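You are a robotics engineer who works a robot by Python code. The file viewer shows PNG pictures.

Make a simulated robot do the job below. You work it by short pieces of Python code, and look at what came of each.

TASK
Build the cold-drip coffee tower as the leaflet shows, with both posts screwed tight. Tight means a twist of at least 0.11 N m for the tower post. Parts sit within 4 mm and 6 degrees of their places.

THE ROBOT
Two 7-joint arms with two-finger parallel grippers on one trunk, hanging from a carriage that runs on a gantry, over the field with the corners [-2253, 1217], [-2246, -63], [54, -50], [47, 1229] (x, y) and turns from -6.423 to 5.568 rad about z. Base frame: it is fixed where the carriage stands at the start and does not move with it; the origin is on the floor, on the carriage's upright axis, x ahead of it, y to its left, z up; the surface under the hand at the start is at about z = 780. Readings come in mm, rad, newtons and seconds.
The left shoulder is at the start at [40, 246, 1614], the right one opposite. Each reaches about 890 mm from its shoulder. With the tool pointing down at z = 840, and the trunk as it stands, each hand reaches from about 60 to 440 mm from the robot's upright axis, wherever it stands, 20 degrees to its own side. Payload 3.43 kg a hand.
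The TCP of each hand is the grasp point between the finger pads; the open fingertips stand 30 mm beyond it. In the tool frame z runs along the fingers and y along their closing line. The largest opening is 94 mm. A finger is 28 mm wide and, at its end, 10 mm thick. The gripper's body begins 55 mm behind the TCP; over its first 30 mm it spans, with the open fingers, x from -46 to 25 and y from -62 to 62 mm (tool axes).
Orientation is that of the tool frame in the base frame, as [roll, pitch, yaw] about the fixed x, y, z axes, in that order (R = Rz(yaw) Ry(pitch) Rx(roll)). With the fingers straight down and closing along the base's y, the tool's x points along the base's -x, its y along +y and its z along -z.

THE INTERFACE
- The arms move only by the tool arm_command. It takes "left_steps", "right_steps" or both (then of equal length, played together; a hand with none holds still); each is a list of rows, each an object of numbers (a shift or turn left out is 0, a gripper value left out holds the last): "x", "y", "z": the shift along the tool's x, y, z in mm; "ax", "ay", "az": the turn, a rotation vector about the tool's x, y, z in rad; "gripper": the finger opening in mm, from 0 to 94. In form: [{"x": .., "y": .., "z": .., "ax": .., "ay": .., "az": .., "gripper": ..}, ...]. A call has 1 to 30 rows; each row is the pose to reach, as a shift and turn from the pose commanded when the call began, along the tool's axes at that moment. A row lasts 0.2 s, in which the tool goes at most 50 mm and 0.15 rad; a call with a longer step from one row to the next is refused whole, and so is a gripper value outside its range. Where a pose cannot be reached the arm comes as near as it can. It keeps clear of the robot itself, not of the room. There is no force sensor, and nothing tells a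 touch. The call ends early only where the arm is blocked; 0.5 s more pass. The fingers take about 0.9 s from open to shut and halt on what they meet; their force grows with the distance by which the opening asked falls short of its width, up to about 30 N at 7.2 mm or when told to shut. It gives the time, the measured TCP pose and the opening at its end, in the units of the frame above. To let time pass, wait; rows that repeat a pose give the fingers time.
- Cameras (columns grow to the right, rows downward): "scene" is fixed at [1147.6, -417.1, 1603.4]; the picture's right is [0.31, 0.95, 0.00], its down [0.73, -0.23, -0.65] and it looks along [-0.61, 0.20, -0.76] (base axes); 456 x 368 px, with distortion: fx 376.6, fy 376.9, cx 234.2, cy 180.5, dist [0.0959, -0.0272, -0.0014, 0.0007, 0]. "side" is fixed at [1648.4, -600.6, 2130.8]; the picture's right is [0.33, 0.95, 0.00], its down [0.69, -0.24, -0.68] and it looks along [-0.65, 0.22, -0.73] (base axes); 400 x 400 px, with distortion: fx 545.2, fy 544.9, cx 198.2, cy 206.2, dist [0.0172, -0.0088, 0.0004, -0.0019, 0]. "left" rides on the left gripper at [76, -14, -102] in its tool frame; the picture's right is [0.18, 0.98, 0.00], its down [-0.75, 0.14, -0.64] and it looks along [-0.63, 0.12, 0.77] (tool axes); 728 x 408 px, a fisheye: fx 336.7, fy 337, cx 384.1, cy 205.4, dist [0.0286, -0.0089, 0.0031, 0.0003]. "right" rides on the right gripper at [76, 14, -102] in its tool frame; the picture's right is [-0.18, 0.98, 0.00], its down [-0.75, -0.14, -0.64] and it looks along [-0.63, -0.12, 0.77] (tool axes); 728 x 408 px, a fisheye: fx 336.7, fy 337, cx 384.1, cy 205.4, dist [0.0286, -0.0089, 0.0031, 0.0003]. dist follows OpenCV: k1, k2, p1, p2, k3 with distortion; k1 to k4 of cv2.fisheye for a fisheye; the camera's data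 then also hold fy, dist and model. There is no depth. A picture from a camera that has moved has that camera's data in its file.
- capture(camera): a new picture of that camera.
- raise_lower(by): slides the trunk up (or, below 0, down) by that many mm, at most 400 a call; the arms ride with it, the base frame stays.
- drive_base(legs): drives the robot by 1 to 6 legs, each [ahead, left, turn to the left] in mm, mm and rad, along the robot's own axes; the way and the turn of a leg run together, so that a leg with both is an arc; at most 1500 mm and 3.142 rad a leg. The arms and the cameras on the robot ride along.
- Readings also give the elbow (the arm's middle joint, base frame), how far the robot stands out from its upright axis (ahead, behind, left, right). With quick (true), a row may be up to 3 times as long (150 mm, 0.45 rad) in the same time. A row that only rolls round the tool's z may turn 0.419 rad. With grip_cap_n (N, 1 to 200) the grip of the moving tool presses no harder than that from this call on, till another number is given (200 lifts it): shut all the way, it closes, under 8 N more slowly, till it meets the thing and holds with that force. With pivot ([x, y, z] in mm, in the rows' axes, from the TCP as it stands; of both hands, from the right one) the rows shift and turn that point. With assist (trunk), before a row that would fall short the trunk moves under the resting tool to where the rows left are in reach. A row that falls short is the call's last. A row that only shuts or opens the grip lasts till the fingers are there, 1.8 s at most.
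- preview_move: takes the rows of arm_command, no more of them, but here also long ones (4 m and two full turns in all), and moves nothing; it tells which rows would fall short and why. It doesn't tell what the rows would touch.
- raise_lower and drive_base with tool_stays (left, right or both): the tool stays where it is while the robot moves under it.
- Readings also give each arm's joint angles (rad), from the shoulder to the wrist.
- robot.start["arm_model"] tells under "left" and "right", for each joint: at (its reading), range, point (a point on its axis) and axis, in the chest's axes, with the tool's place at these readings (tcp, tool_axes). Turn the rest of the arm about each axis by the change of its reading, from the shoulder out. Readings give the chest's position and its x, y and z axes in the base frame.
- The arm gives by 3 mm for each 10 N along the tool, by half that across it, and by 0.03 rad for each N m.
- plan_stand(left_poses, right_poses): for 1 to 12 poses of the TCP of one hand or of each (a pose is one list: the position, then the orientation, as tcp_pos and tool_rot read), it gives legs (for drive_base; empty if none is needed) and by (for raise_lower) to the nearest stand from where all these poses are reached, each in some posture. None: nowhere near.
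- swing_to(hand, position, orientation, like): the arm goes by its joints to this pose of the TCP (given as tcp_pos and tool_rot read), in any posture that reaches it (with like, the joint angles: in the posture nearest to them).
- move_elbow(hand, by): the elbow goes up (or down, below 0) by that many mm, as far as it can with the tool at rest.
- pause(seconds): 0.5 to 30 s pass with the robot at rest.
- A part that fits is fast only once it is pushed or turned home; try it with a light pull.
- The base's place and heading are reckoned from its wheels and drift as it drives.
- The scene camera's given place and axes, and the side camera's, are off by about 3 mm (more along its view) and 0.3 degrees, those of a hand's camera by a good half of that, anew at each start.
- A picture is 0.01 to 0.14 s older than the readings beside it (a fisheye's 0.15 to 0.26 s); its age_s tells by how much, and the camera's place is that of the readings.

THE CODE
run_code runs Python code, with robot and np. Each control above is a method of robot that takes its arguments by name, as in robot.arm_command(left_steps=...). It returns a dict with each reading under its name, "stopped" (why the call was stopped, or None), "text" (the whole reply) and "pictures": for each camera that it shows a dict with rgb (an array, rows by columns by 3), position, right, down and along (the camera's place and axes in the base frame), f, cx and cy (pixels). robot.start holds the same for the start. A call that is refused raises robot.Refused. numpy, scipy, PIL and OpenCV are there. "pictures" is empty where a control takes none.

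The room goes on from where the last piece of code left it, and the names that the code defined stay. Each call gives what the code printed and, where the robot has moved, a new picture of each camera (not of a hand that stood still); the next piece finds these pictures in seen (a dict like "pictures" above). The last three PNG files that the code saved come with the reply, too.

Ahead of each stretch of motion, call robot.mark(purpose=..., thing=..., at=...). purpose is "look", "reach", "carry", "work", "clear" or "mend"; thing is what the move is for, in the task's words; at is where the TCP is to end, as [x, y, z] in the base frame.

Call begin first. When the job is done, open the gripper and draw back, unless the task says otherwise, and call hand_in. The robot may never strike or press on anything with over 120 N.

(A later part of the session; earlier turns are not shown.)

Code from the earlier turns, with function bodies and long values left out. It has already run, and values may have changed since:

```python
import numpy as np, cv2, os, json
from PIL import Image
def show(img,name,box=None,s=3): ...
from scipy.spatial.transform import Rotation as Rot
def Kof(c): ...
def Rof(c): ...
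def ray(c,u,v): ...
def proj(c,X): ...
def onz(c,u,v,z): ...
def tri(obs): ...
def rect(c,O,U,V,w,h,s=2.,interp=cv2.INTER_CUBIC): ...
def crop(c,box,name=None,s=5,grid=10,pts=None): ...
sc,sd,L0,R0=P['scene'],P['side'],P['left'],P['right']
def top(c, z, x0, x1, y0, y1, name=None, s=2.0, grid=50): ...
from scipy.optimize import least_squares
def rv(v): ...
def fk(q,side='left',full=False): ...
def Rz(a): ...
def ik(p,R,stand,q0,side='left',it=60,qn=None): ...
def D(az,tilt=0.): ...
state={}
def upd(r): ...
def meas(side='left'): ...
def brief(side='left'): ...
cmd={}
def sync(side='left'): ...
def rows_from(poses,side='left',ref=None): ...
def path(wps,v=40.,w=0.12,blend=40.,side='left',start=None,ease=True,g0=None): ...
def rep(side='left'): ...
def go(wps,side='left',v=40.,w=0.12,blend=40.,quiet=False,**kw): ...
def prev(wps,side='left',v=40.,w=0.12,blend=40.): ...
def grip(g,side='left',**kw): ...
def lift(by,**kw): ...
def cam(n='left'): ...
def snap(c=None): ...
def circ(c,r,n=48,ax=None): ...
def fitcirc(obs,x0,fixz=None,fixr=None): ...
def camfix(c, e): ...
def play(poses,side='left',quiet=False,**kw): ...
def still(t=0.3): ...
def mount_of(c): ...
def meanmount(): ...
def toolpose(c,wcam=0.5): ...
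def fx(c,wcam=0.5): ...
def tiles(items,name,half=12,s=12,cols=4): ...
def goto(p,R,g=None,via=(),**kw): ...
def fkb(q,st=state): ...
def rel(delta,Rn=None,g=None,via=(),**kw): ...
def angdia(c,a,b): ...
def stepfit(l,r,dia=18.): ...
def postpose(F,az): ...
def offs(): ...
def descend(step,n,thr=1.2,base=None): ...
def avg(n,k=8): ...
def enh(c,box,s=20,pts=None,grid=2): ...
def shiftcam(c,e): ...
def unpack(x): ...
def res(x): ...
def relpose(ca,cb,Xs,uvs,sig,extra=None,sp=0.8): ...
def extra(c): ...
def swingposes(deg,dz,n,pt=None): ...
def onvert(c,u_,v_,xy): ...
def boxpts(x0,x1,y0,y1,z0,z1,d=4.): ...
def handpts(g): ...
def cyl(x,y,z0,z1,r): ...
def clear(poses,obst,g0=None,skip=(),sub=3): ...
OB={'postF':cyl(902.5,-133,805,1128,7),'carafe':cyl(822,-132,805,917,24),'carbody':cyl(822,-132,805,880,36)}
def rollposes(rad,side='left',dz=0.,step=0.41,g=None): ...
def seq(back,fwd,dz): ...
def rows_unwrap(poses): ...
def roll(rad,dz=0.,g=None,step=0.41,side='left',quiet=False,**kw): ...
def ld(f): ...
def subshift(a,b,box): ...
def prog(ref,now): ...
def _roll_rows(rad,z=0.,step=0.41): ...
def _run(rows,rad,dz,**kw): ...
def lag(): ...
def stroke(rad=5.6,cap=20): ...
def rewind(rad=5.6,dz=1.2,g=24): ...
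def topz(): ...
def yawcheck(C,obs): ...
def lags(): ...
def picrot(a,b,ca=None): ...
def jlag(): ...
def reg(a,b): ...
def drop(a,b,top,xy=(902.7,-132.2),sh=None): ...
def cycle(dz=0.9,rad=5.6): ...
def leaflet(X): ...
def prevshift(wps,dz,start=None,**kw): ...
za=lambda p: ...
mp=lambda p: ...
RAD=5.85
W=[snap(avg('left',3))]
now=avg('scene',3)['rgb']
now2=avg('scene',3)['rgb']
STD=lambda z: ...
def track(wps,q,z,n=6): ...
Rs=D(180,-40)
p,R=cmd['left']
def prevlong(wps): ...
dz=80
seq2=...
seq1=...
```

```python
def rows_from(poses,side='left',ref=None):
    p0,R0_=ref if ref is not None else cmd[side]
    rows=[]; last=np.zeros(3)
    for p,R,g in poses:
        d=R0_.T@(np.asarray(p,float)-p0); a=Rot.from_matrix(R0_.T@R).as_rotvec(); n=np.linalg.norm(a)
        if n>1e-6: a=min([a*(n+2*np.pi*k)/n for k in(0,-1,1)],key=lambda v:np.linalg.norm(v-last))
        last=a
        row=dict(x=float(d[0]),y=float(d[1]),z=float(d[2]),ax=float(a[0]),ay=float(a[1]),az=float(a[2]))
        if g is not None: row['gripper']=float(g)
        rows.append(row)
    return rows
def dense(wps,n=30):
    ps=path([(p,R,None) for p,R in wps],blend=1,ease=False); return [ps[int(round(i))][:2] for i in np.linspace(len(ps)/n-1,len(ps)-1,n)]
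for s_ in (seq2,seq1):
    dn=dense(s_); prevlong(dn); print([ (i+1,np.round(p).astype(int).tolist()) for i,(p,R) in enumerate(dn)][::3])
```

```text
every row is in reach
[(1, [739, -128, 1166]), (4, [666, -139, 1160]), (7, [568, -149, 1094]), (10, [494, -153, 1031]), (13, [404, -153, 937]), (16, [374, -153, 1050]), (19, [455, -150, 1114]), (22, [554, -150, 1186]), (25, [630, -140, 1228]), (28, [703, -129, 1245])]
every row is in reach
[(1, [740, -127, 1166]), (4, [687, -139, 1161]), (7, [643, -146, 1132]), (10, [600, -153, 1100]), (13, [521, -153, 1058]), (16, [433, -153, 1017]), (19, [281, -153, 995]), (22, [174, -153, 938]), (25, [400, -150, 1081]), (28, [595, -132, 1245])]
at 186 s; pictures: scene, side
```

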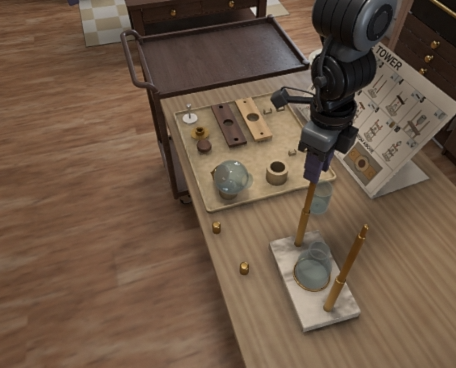

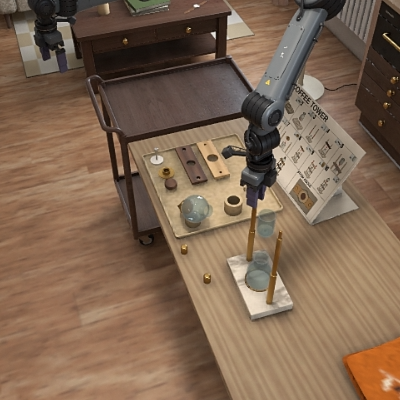

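```python
OB['postN']=cyl(742.1,-126.2,805,1122,7); OB['globe']=lambda X:np.linalg.norm(X-[531,-227,858],axis=1)-44; OB['gneck']=lambda X:np.linalg.norm(X-[572,-202,884],axis=1)-24
OB['ring']=cyl(512,-87,783,831,31); OB['filter']=cyl(194,-260,783,846,8); OB['table']=lambda X:X[:,2]-784
p,R=cmd['left']
wA=[(p+[0,0,72],R,30),([690,-140,1160],D(-100),40),([560,-153,1090],D(-20,0),66),([410,-153,1040],D(50,-8),66)]
psA=path(wA,w=0.14,blend=20); print(len(psA)); clear(psA,OB); print(robot.preview_move(left_steps=rows_from(psA))['text'])
robot.mark(purpose='reach',thing='dark shelf',at=[173,-153,818])
play(psA); print(state['left_elbow'])
lift(-90)
wB=[([270,-153,945],D(115,-20),66),([150,-153,890],D(180,-40),66),([144,-153,853],D(180,-40),66)]
psB=path(wB,w=0.14,blend=20); psB+=[psB[-1]]*2; print(len(psB)); clear(psB,OB); print(robot.preview_move(left_steps=rows_from(psB))['text'])
```

```text
28
{('fing', 'postN'): (5.3, 0), ('body', 'postN'): (34.2, 0), ('cam', 'postN'): (85.9, 0), ('wrist', 'postN'): (101.2, 0), ('body', 'postF'): (109.6, 0), ('fing', 'postF'): (124.7, 1)}
every row is in reach
t 191.8 tcp [ 410.4 -154.3 1038. ] meas-cmd [ 0.4 -1.3 -2. ] rot err mrad [ 3.9 -4.1 -1.6] grip 66.2 q [0.845, 1.096, -1.909, 1.941, -0.534, -0.541, 0.979] chest z 1617.3
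[604.8, 24.4, 1488.8]
stopped None []
t 193.4 tcp [ 409.9 -153.7  948.4] meas-cmd [-0.1 -0.7 -1.6] rot err mrad [ 1.  -2.9  6.6] grip 66.2 q [0.843, 1.098, -1.909, 1.943, -0.531, -0.543, 0.983] chest z 1527.0
22
{('fing', 'table'): (37.0, 19), ('fing', 'filter'): (57.7, 19), ('cam', 'table'): (69.6, 21), ('fing', 'globe'): (71.7, 0), ('body', 'table'): (95.1, 21), ('body', 'filter'): (102.7, 19)}
every row is in reach
at 193 s; pictures: scene, right, left, side
```

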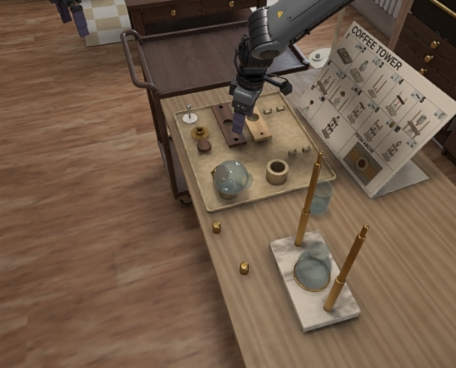

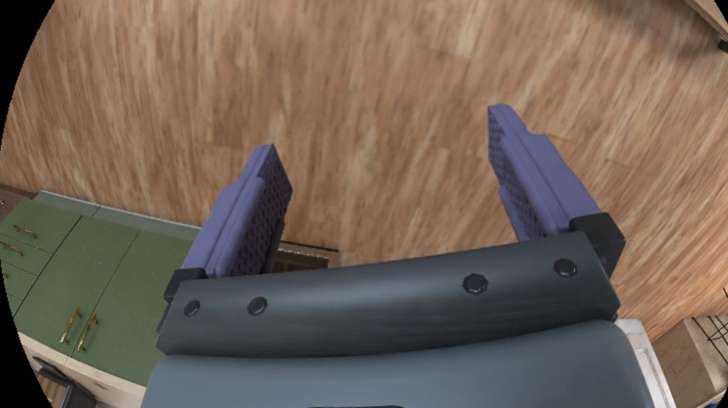

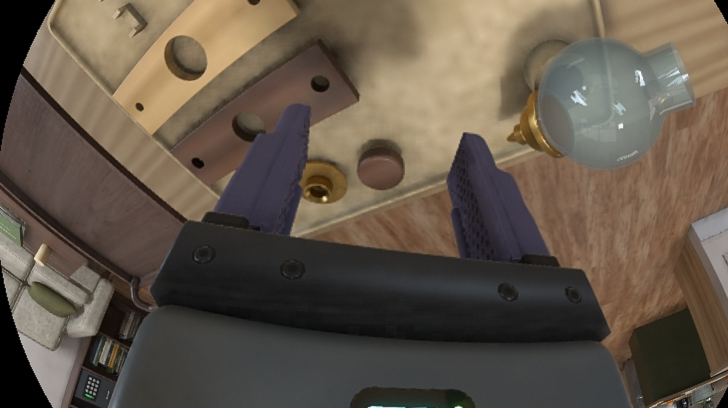

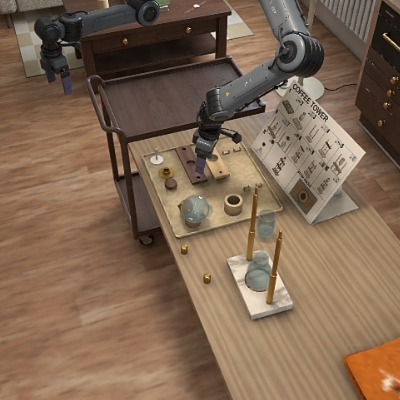

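```python
G1=snap(); crop(G1,(480,20,720,190),'b.png',5.5,10)
play(psB); print(state['left_elbow'])
X1=snap(avg('left',3)); x1=fx(X1,0.3)
crop(X1,(280,40,500,230),'a.png',6,10,pts=proj(x1,np.array([[170.3,-181.2,805],[170,-125,805],[186.6,-154,805],[267.9,-153.1,805],[347.7,-152.6,805]])))
```

```text
t 198.2 tcp [ 143.9 -154.   850.2] meas-cmd [-0.1 -1.  -2.8] rot err mrad [-0.5 -0.9  5.2] grip 66.2 q [0.19, -0.044, -1.953, 0.991, 0.93, -1.73, 2.07] chest z 1527.3
[268.1, -46.0, 1195.8]
at 198 s; pictures: scene, left, side, b.png, a.png
```

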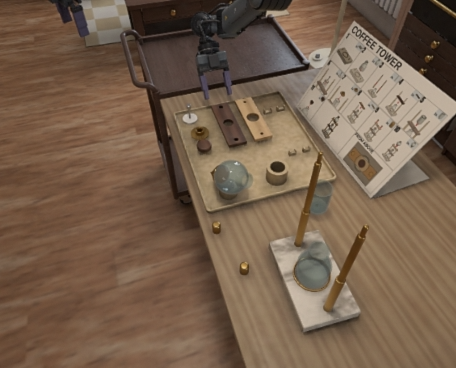

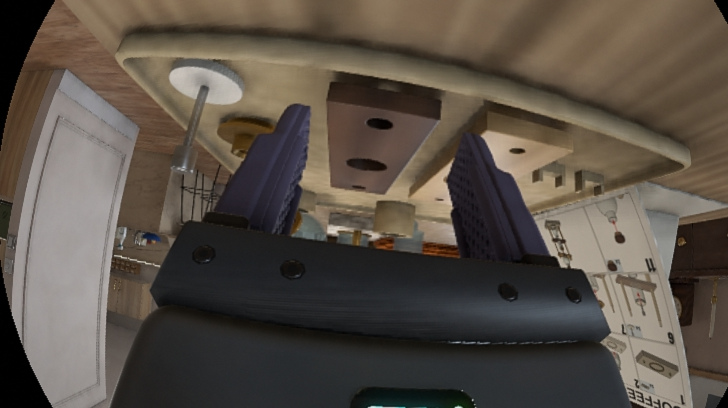

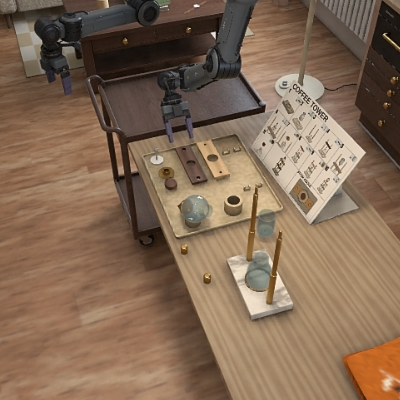

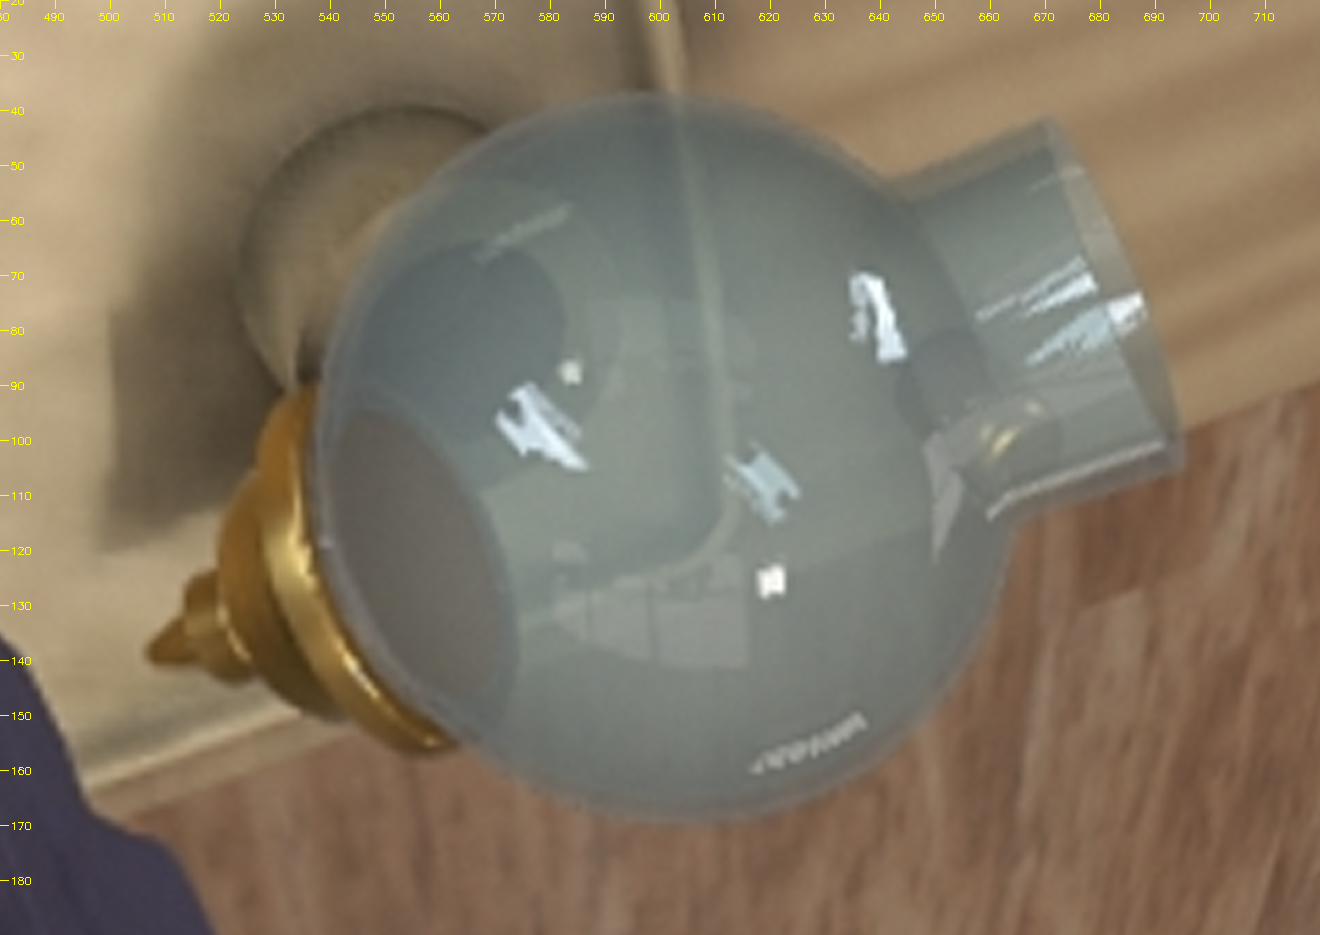

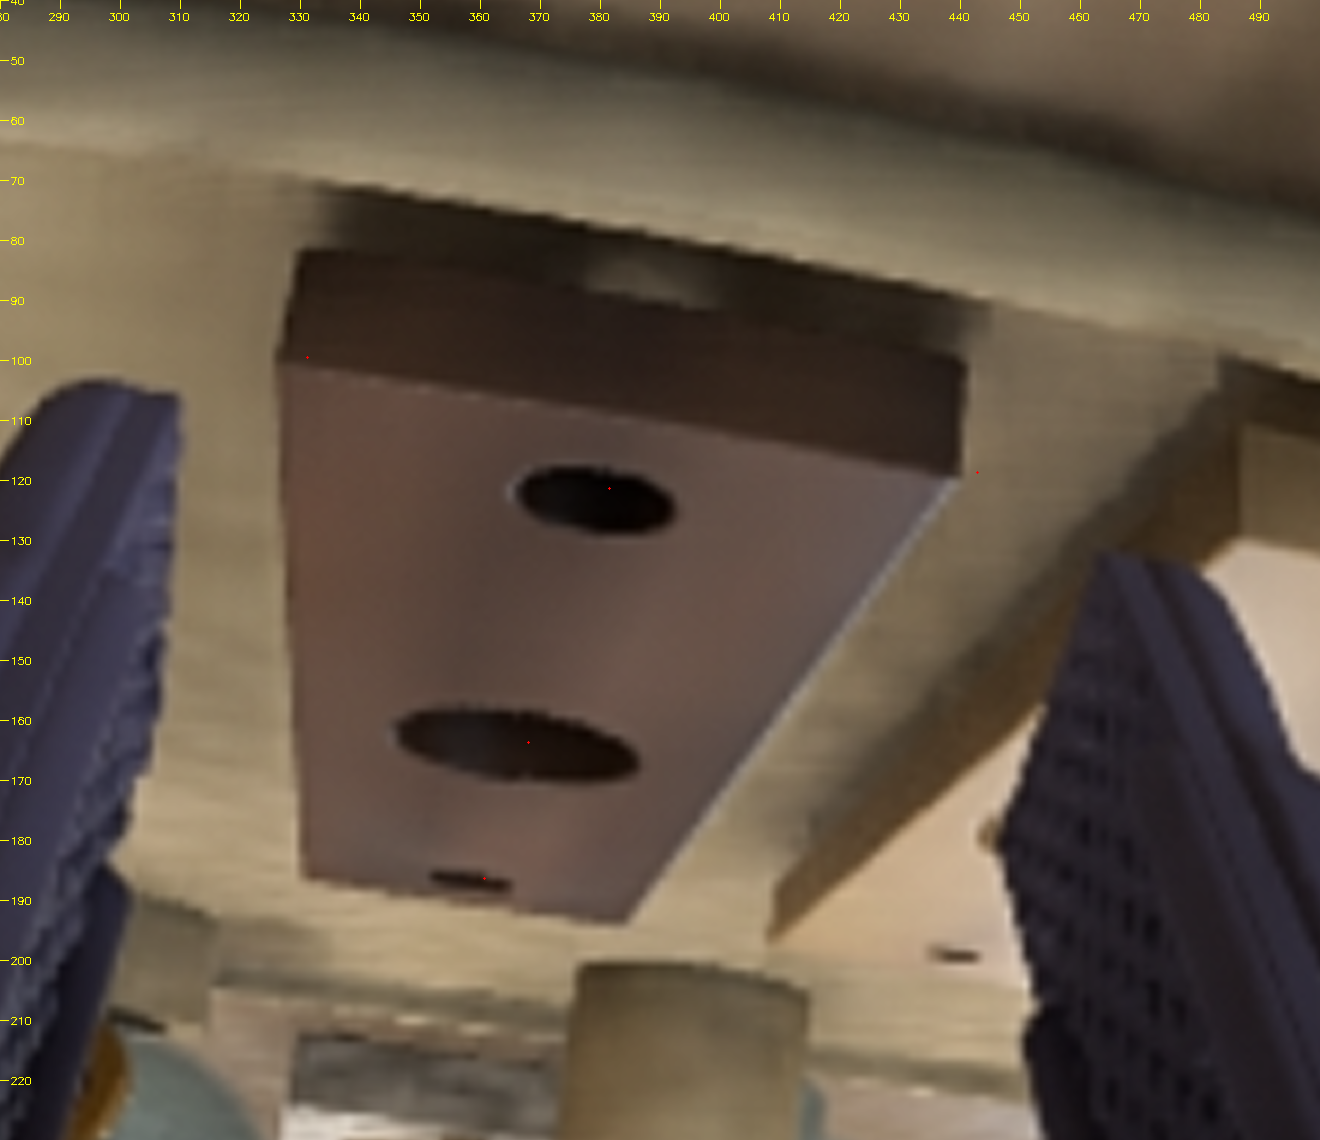

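```python
def shelfmodel(hl,hw,hs,t=12.):
    return {'n-':[-hl,-hw,0],'n+':[-hl,hw,0],'n-b':[-hl,-hw,-t],'n+b':[-hl,hw,-t],'f-':[hl,-hw,0],'f+':[hl,hw,0],'hn':[-hs,0,0],'hm':[0,0,0],'hf':[hs,0,0]}
def fitshelf(c,obs,x0,free_tilt=False,hs=81.,geo=None):
    def f(x):
        M=shelfmodel(*(geo if geo else (x[6],x[7],hs,x[8]))); R=rv(x[3:6])
        r=[(proj(c,x[:3]+R@np.array(M[k]))-uv)/0.4 for k,uv in obs.items()]
        return np.r_[np.concatenate(r),x[3]/(0.01 if free_tilt else 0.003),x[4]/(0.05 if free_tilt else 0.003),(x[6]-98)/1,(x[7]-28.2)/0.4,(x[8]-12)/0.5]
    s=least_squares(f,np.r_[x0,0,0,0,98,28.2,12],x_scale=[1,1,1,.01,.01,.01,1,1,1]); return s.x,np.sqrt(np.mean(s.fun[:-5]**2))*0.4
o1={'n-':(326,100),'n+':(440,119.3),'n-b':(330,81.5),'n+b':(441,100),'f-':(330.5,186.3),'f+':(384.7,194),'hn':(379.3,123.3),'hm':(366.3,164),'hf':(358.5,186.8)}
x,e=fitshelf(x1,o1,[267,-153,805]); print(x[:3],x[3:6]*1000,x[6:],e, x1['P'])
hn=x[:3]+rv(x[3:6])@[-81,0,0]; print('near hole',hn,'hole dia',angdia(x1,(366,121),(393,125.5))*np.linalg.norm(hn-x1['position']),'mid',angdia(x1,(346,161.5),(386.7,167))*np.linalg.norm(x[:3]-x1['position']))
tgt=hn+[-13.5,0,13.3]; d=tgt-x1['P']; print(d)
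yawerr=x[5]-Rot.from_matrix(x1['R']@D(180,-40).T).as_rotvec()[2]; print('yaw',yawerr)
```

```text
[ 270.  -154.6  805. ] [-1.3  1.2  3.9] [98.5 28.8 11.2] 0.22975657688992165 [ 144. -154.  850.]
near hole [ 189.  -154.9  805.1] hole dia 14.834875448938906 mid 31.680922661377625
[ 31.5  -0.9 -31.6]
yaw -0.0008482441875060911
at 198 s; pictures: none, as the robot has not moved
```

```python
rel(d,via=[d*[0.45,1,0.3]],v=12,blend=5)
grip(0)
X2=snap(cam())
robot.mark(purpose='carry',thing='dark shelf',at=[729,-126,965])
p,R=cmd['left']; ps=path([(p+[0,0,45],R,None)],v=15); play(ps+[ps[-1]]*2)
X3=snap(avg('left',3))
Image.fromarray(np.hstack([crop(X2,(295,100,465,250),None,4.2,10),crop(X3,(295,100,465,250),None,4.2,10)])).save('a.png')
```

```text
t 199.8 tcp [ 175.9 -154.7  819.4] meas-cmd [ 0.4 -0.8 -2. ] rot err mrad [-1.2 -0.9  4.6] grip 66.2 q [0.133, -0.014, -1.824, 0.899, 0.871, -1.566, 2.061] chest z 1527.3
t 200.9 tcp [ 175.9 -154.5  819.4] meas-cmd [ 0.4 -0.6 -2. ] rot err mrad [-0.5 -0.9  3.2] grip 57.7 q [0.133, -0.014, -1.822, 0.899, 0.871, -1.566, 2.059] chest z 1527.3
t 202.5 tcp [ 175.5 -153.7  862.6] meas-cmd [-0.   0.2 -3.8] rot err mrad [0.5 0.1 6. ] grip 57.7 q [0.267, 0.049, -2.009, 1.14, 0.998, -1.794, 2.035] chest z 1527.3
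at 203 s; pictures: scene, left, side, a.png
```

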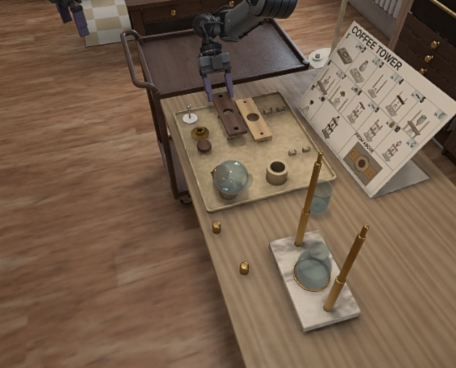

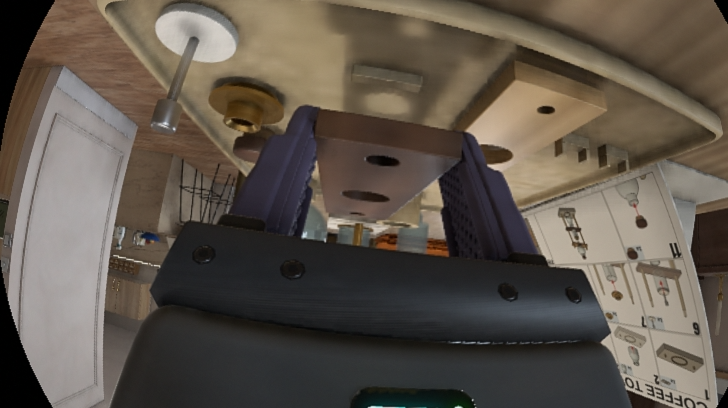

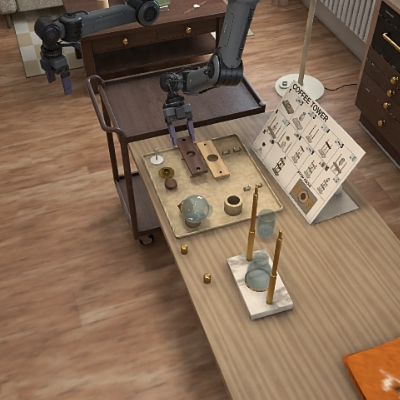

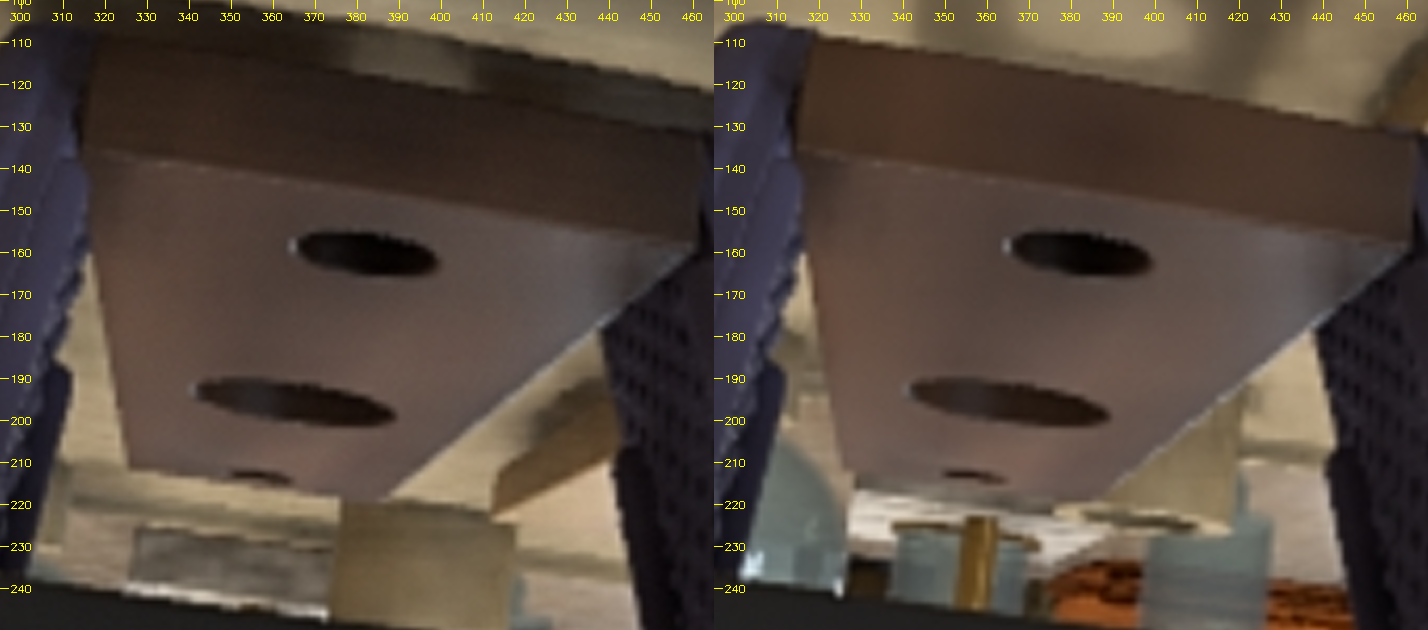

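```python
x2=fx(X2,0.3)
o3={'n-':(314.5,135.5),'n+':(461,158),'n-b':(317.7,109),'n+b':(461.3,132),'f-':(326,211.5),'f+':(386.5,218.8),'hn':(382.3,160.3),'hm':(365.3,195.7),'hf':(357,213.5)}
def fitshelf(c,obs,x0,hw=29.,tilt=0.004):
    def f(x):
        M=shelfmodel(x[6],x[7],x[9],x[8]); R=rv(x[3:6])
        r=[(proj(c,x[:3]+R@np.array(M[k]))-uv)/0.4 for k,uv in obs.items()]
        return np.r_[np.concatenate(r),x[3]/0.004,x[4]/tilt,(x[6]-98.5)/1.5,(x[7]-hw)/0.2,(x[8]-11.7)/0.5,(x[9]-81)/0.5]
    s=least_squares(f,np.r_[x0,0,0,0,98,hw,12,81],x_scale=[1,1,1,.01,.01,.01,1,1,1,1]); return s.x,np.sqrt(np.mean(s.fun[:-6]**2))*0.4
x,e=fitshelf(x2,o3,[270,-154,805]); print(x[:3],x[3:6]*1000,x[6:],e,x2['P'])
Rsh=x2['R'].T@rv(x[3:6]); hn_t=x2['R'].T@(x[:3]+rv(x[3:6])@[-x[9],0,0]-x2['P']); print('hole in tool',hn_t,'rel base',x2['R']@hn_t)
def shelfpose(hn,yawdeg): 
    R=Rz(np.radians(yawdeg))@Rsh.T; return np.array(hn,float)-R@hn_t,R
lift(90)
pS,RS=shelfpose([742,-126.5,1148],-2.1); print(pS,Rot.from_matrix(RS@D(177.9,-40).T).as_rotvec()*1000)
wps=[([300,-148,1020],D(180,-40),None),([500,-130,1185],RS,None),(pS+[0,0,25],RS,None),(pS,RS,None)]
ps=path(wps,blend=25); ps+=[ps[-1]]*2; clear(ps,OB)
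SH=boxpts(-17.5,179.5,-29,29,-12,0,4)
print('shelf clearance',{n:round(min(f(p+(hn_t+SH@Rsh.T)@R.T).min() for p,R,g in ps),1) for n,f in OB.items()})
print(len(ps),robot.preview_move(left_steps=rows_from(ps))['text'])
```

```text
[ 272.1 -153.8  805.1] [-9.3 -2.2 -0.3] [99.1 29.  11.3 80.9] 0.4367890959011913 [ 175.5 -154.   819.6]
hole in tool [-2.5  0.2 21.3] rel base [ 15.7   0.2 -14.7]
stopped None []
t 204.2 tcp [ 175.  -153.4  953.1] meas-cmd [-0.5  0.5 -3.3] rot err mrad [-0.5  1.1  6.2] grip 57.7 q [0.272, 0.054, -2.011, 1.154, 0.984, -1.799, 2.049] chest z 1616.8
[ 726.4 -126.3 1162.7] [8.4 1.2 3.7]
{('fing', 'postN'): (24.3, 19), ('body', 'postN'): (91.9, 19), ('fing', 'filter'): (99.8, 0), ('cam', 'postN'): (131.3, 19), ('fing', 'table'): (142.8, 0), ('fing', 'postF'): (144.7, 19)}
shelf clearance {'postF': np.float64(14.0), 'carafe': np.float64(219.0), 'carbody': np.float64(256.0), 'glass': np.float64(183.6), 'leaflet': np.float64(254.9), 'postN': np.float64(14.0), 'globe': np.float64(102.7), 'gneck': np.float64(114.8), 'ring': np.float64(141.4), 'filter': np.float64(114.8), 'table': np.float64(152.6)}
20 every row is in reach
at 204 s; pictures: scene, right, left, side
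```

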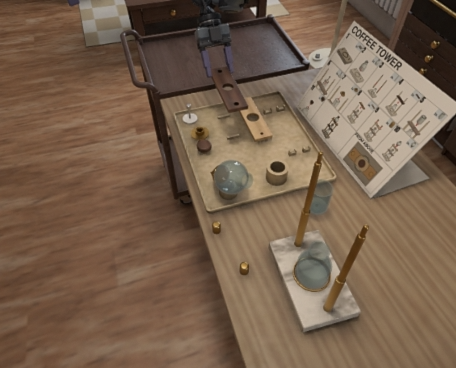

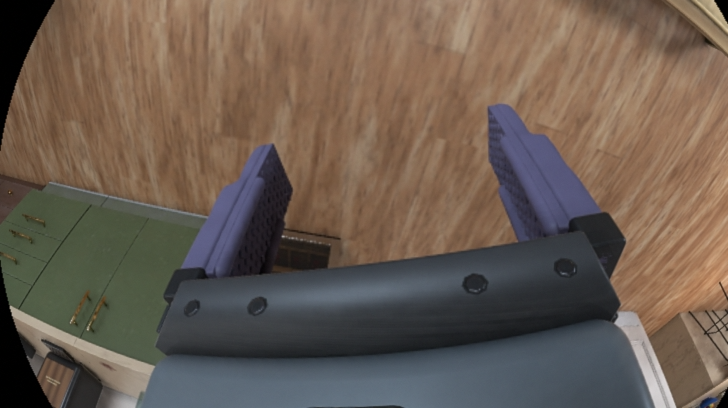

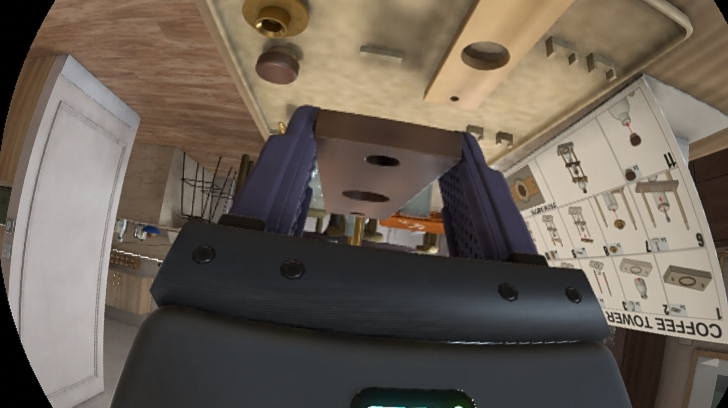

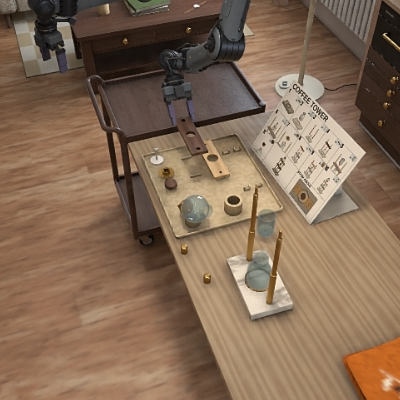

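```python
RS=D(177.8,-40)
wps=[([300,-148,1020],D(180,-40),None),([500,-130,1185],RS,None),(pS+[0,0,27],RS,None),(pS+[0,0,2],RS,None)]
ps=path(wps,blend=25); ps+=[ps[-1]]*2; play(ps)
X4=snap(avg('left',3)); x4=fx(X4,0.3); sA=avg('scene',4)
hn=x4['P']+x4['R']@hn_t; hf=x4['P']+x4['R']@(hn_t+Rsh@[162,0,0]); print(hn,hf)
crop(X4,(300,0,470,230),'a.png',5,10,pts=proj(x4,np.array([[742.1,-126.2,z] for z in (1121.5,1093.5,1050,1000)]+[[902.7,-132.2,z] for z in (1121.5,1093.5,1050,1000,940)])))
crop(sA,(295,115,400,250),'b.png',9,10)
```

```text
t 209.6 tcp [ 725.4 -126.8 1162.6] meas-cmd [-1.  -0.5 -2.1] rot err mrad [-2.9 -4.8  0.5] grip 57.7 q [-0.309, 0.264, 0.347, 1.866, 0.499, -1.147, 0.419] chest z 1616.7
[ 741.3 -126.5 1148.5] [ 903.2 -133.1 1149.5]
at 210 s; pictures: scene, left, side, a.png, b.png
```

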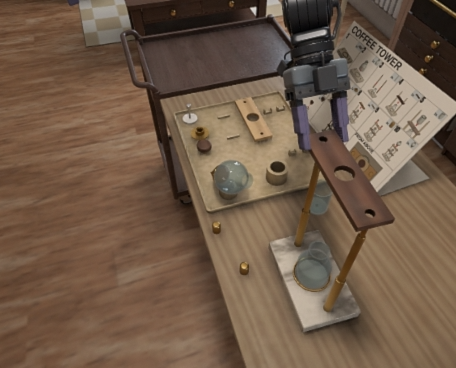

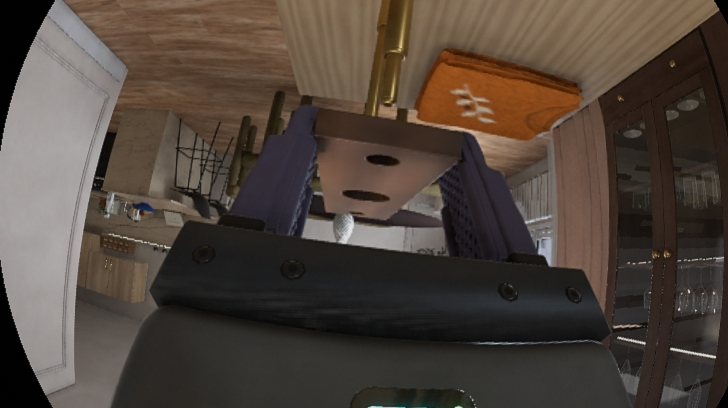

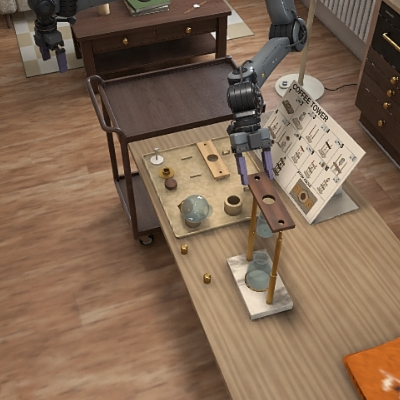

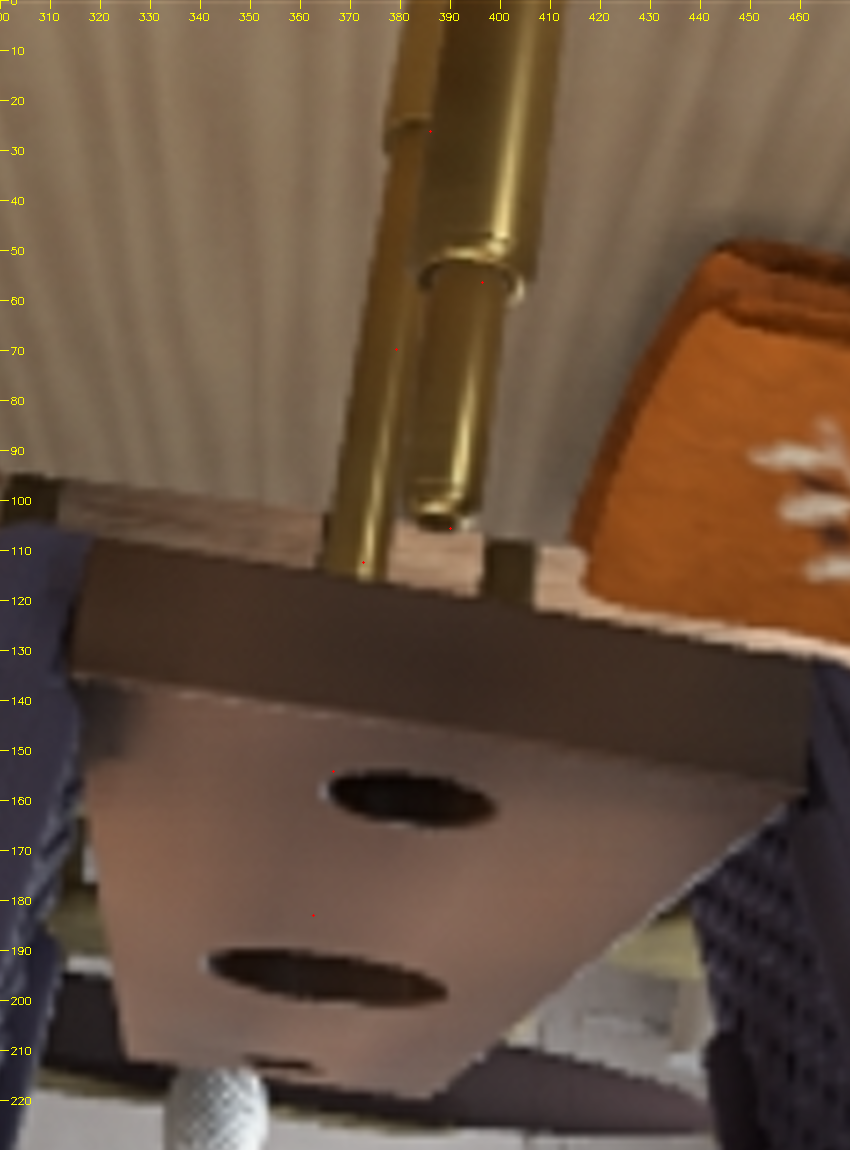

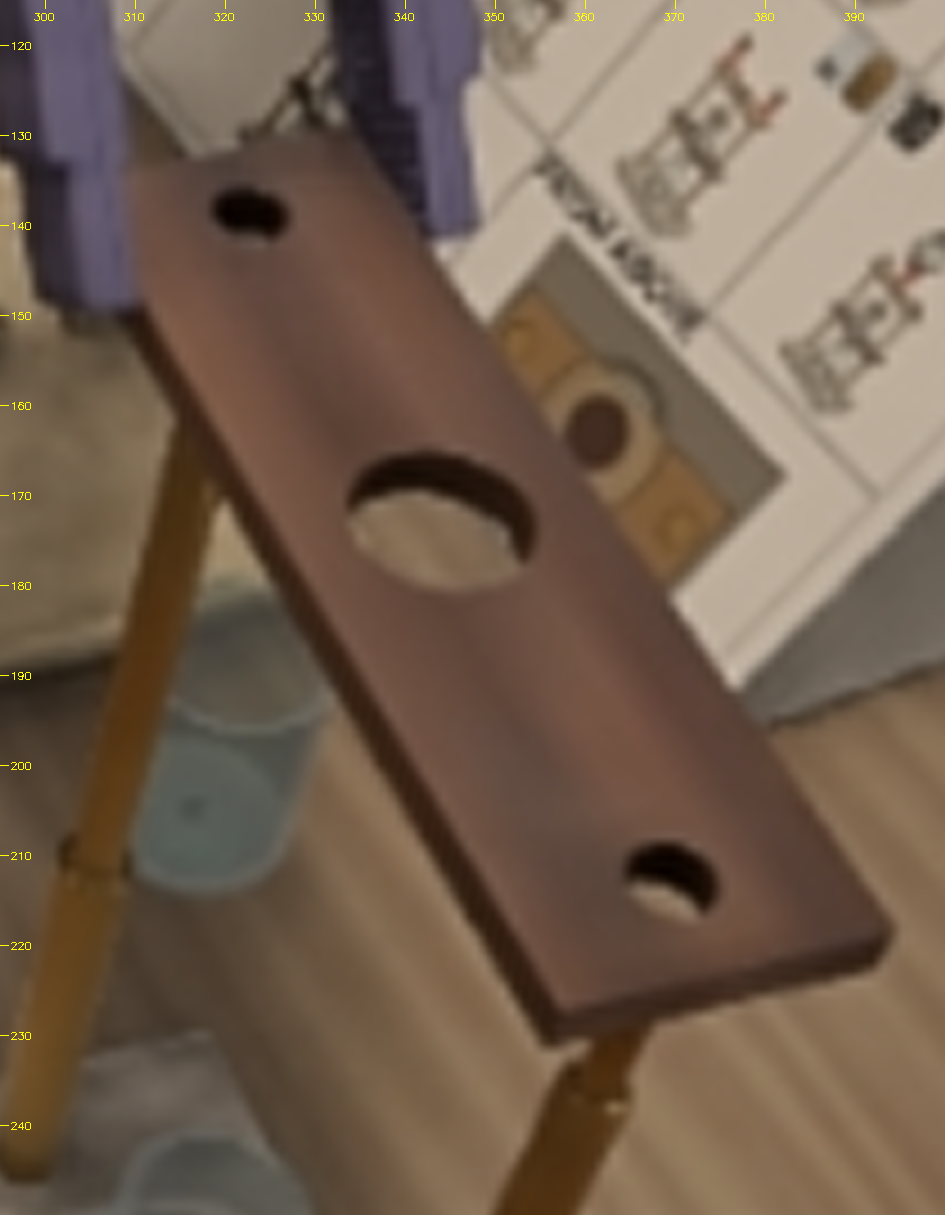

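```python
fs=sorted(f for f in os.listdir('pics') if f.endswith('scene.png'))
idx=[f for f in fs if 300<int(f[:3])<330]; print(idx)
sB=dict(sc); sB['rgb']=ld(fs[-6]); print(fs[-6])
Image.fromarray(np.hstack([crop(sB,(308,144,332,172),None,24,2),crop(sB,(353,216,377,244),None,24,2)])).save('a.png')
Image.fromarray(np.hstack([crop(sA,(311,126,335,154),None,24,2),crop(sA,(357,200,381,228),None,24,2)])).save('b.png')
```

```text
['303_scene.png', '308_scene.png', '313_scene.png', '321_scene.png', '324_scene.png', '329_scene.png']
324_scene.png
at 210 s; pictures: a.png, b.png
```

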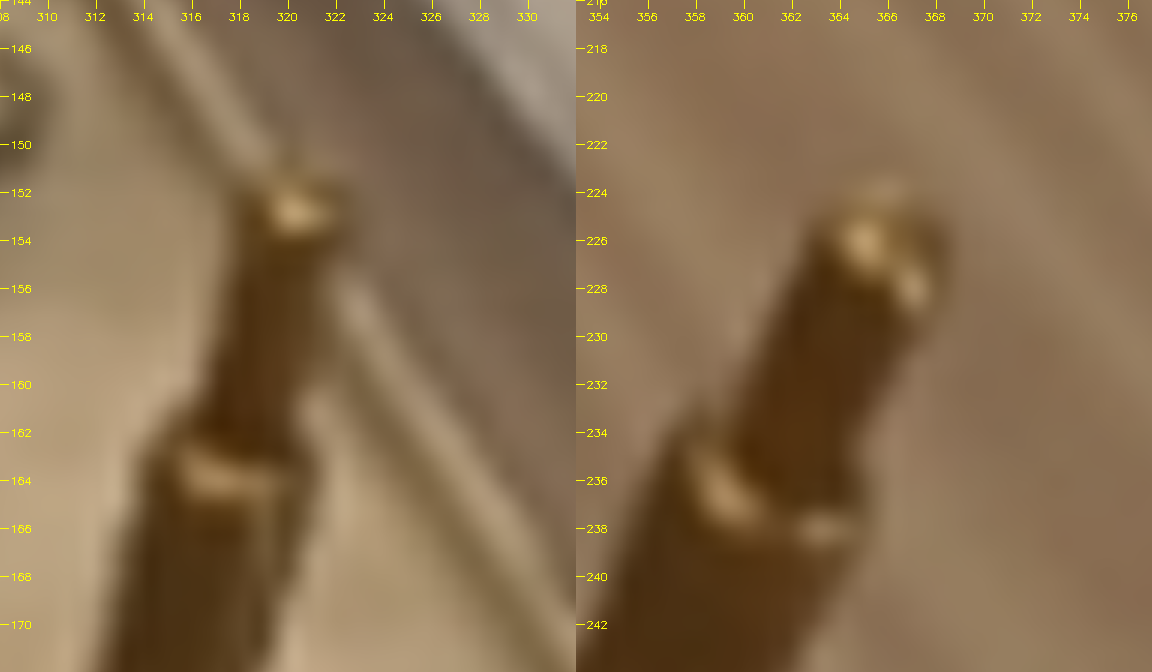

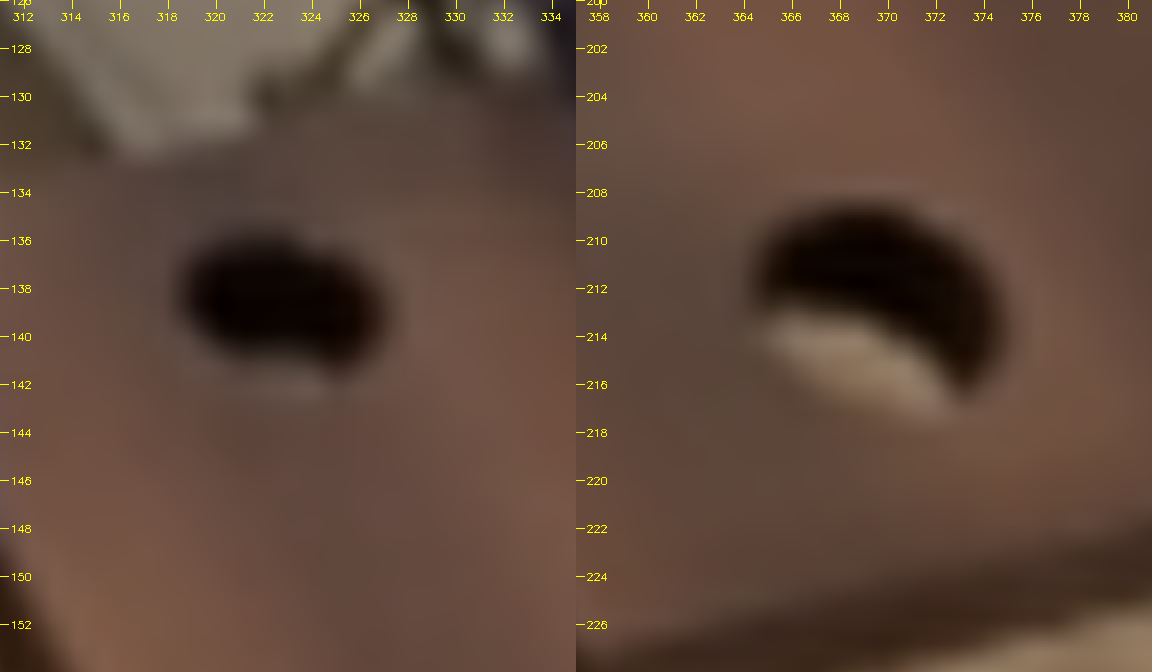

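```python
hn=onz(x4,382.3,160.2,(x4['P']+x4['R']@hn_t)[2]); print('hn',hn,'hf',hf)
on=np.array([322.7,139.0])-proj(sc,hn); of=np.array([369.6,213.1])-proj(sc,hf); print('scene px offsets',on,of)
tn,e=tri([(x4,387.7,103.7),(sc,*(np.array([320,152.6])-on))]); print('near tip',tn,e,tn-hn)
sn_,e=tri([(x4,394.7,55.5),(sc,*(np.array([317.6,162.4])-on))]); print('near shoulder',sn_,e,sn_-hn)
tf=onz(sc,*(np.array([365.6,226.0])-of),tn[2]); print('far tip',tf,tf-hf)
sf_=onz(sc,*(np.array([361.1,235.4])-of),sn_[2]); print('far shoulder',sf_,sf_-hf)
for uv in [(371.5,112),(377.3,70)]:
    o,d_=ray(x4,*uv); X=o+d_*(sf_[0]-o[0])/d_[0]; print('far post by hand cam',X,'hole by hand cam',(lambda o,d:o+d*(hf[0]-o[0])/d[0])(*ray(x4,356.8,212.8)))
```

```text
hn [ 741.5 -126.5 1148.5] hf [ 903.2 -133.1 1149.5]
scene px offsets [ 0.3 -1.1] [ 0.6 -1. ]
near tip [ 745.2 -127.4 1119. ] [0.2, 0.2] [  3.6  -0.9 -29.5]
near shoulder [ 744.  -126.9 1091.8] [0.2, 0.2] [  2.5  -0.4 -56.7]
far tip [ 905.8 -132.1 1119. ] [  2.6   1.  -30.5]
far shoulder [ 905.5 -131.8 1091.8] [  2.3   1.3 -57.7]
far post by hand cam [ 905.5 -133.4 1048.4] hole by hand cam [ 903.2 -133.7 1149.5]
far post by hand cam [ 905.5 -134.   998.8] hole by hand cam [ 903.2 -133.7 1149.5]
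at 210 s; pictures: none, as the robot has not moved
```

```python
def nudge(d,yaw=0.,pivot_t=None,n=None,v=8.,first=None,hold=2,g=None):
    p,R=cmd['left']; pv=p+R@(pivot_t if pivot_t is not None else np.zeros(3)); Q=Rz(yaw); d=np.array(d,float)
    p1=pv+Q@(p-pv); w_=[]
    if first is not None: w_.append((p1+[d[0],d[1],first],Q@R,g))
    w_.append((p1+d,Q@R,g)); ps=path(w_,v=v,blend=2); return play(ps+[ps[-1]]*hold)
nudge([2.7,-0.6,-39],0.006,hn_t,first=-8,v=9)
X5=snap(avg('left',3)); sA=avg('scene',4)
Image.fromarray(np.hstack([crop(X5,(345,130,415,225),None,7,5),crop(sA,(308,144,332,172),None,24,2)[:665],crop(sA,(353,216,377,244),None,24,2)[:665]])).save('a.png')
```

```text
t 211.2 tcp [ 727.8 -125.4 1123.9] meas-cmd [-1.3  1.6 -1.8] rot err mrad [-2.9 -3.8  6.5] grip 57.7 q [-0.279, 0.229, 0.351, 1.749, 0.461, -1.044, 0.445] chest z 1616.7
at 211 s; pictures: scene, left, side, a.png
```

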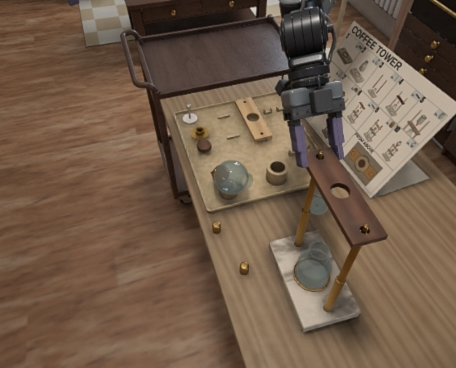

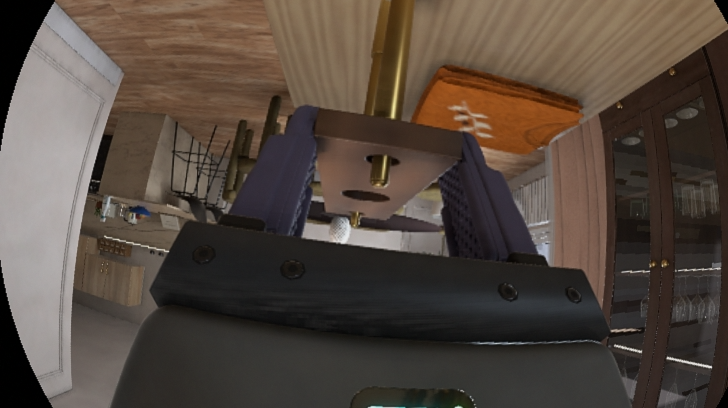

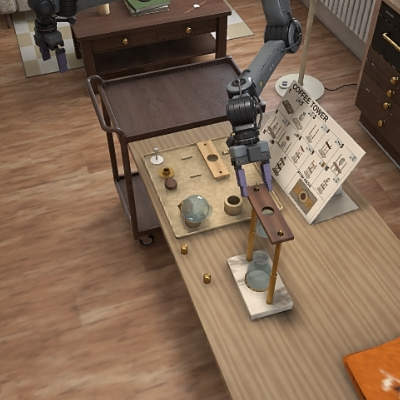

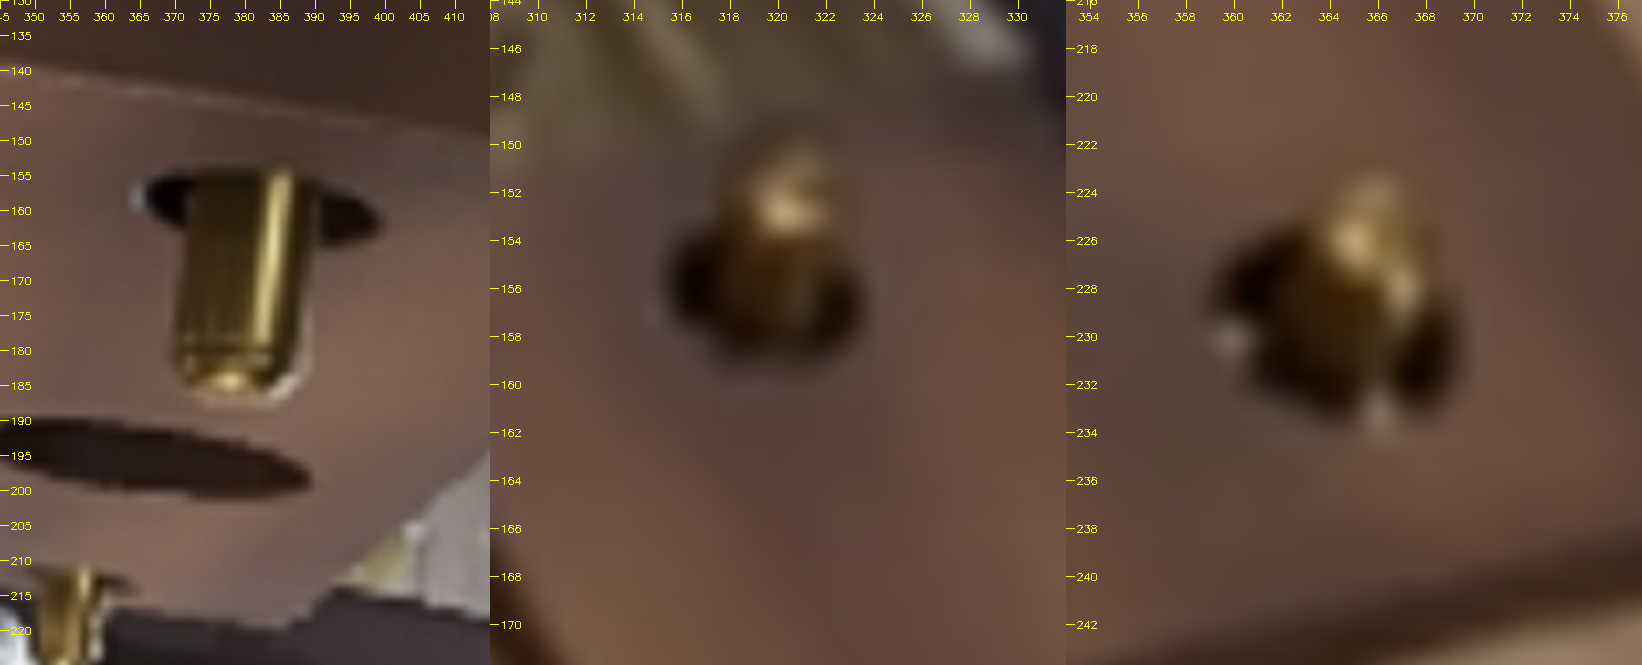

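```python
nudge([0,-0.7,-3],-0.004,hn_t,hold=0)
b=offs()[2]
hit=descend(4,4,thr=1.8,base=b)
X6=snap(cam()); print(hit, subshift(X5['rgb'],X6['rgb'],(318,200,345,216)))
crop(X6,(305,100,470,240),'a.png',6,10)
```

```text
t 211.9 tcp [ 729.8 -126.2 1120.9] meas-cmd [ 0.7  1.4 -1.8] rot err mrad [-1.9  1.2  0.1] grip 57.7 q [-0.281, 0.223, 0.361, 1.745, 0.442, -1.037, 0.447] chest z 1616.7
z 1117.9 off [-0.9  0.9 -0.8] rot [-3.5  0.3 -1.1]
z 1113.3 off [-1.7  1.3 -1.4] rot [-3.5  0.3  0.9]
z 1109.5 off [ 0.2  1.2 -1.2] rot [-2.   0.2  1.1]
z 1105.0 off [ 0.2  1.2 -1.7] rot [-2.   0.2  1.1]
False [0.22, 2.4]
at 214 s; pictures: scene, left, side, a.png
```

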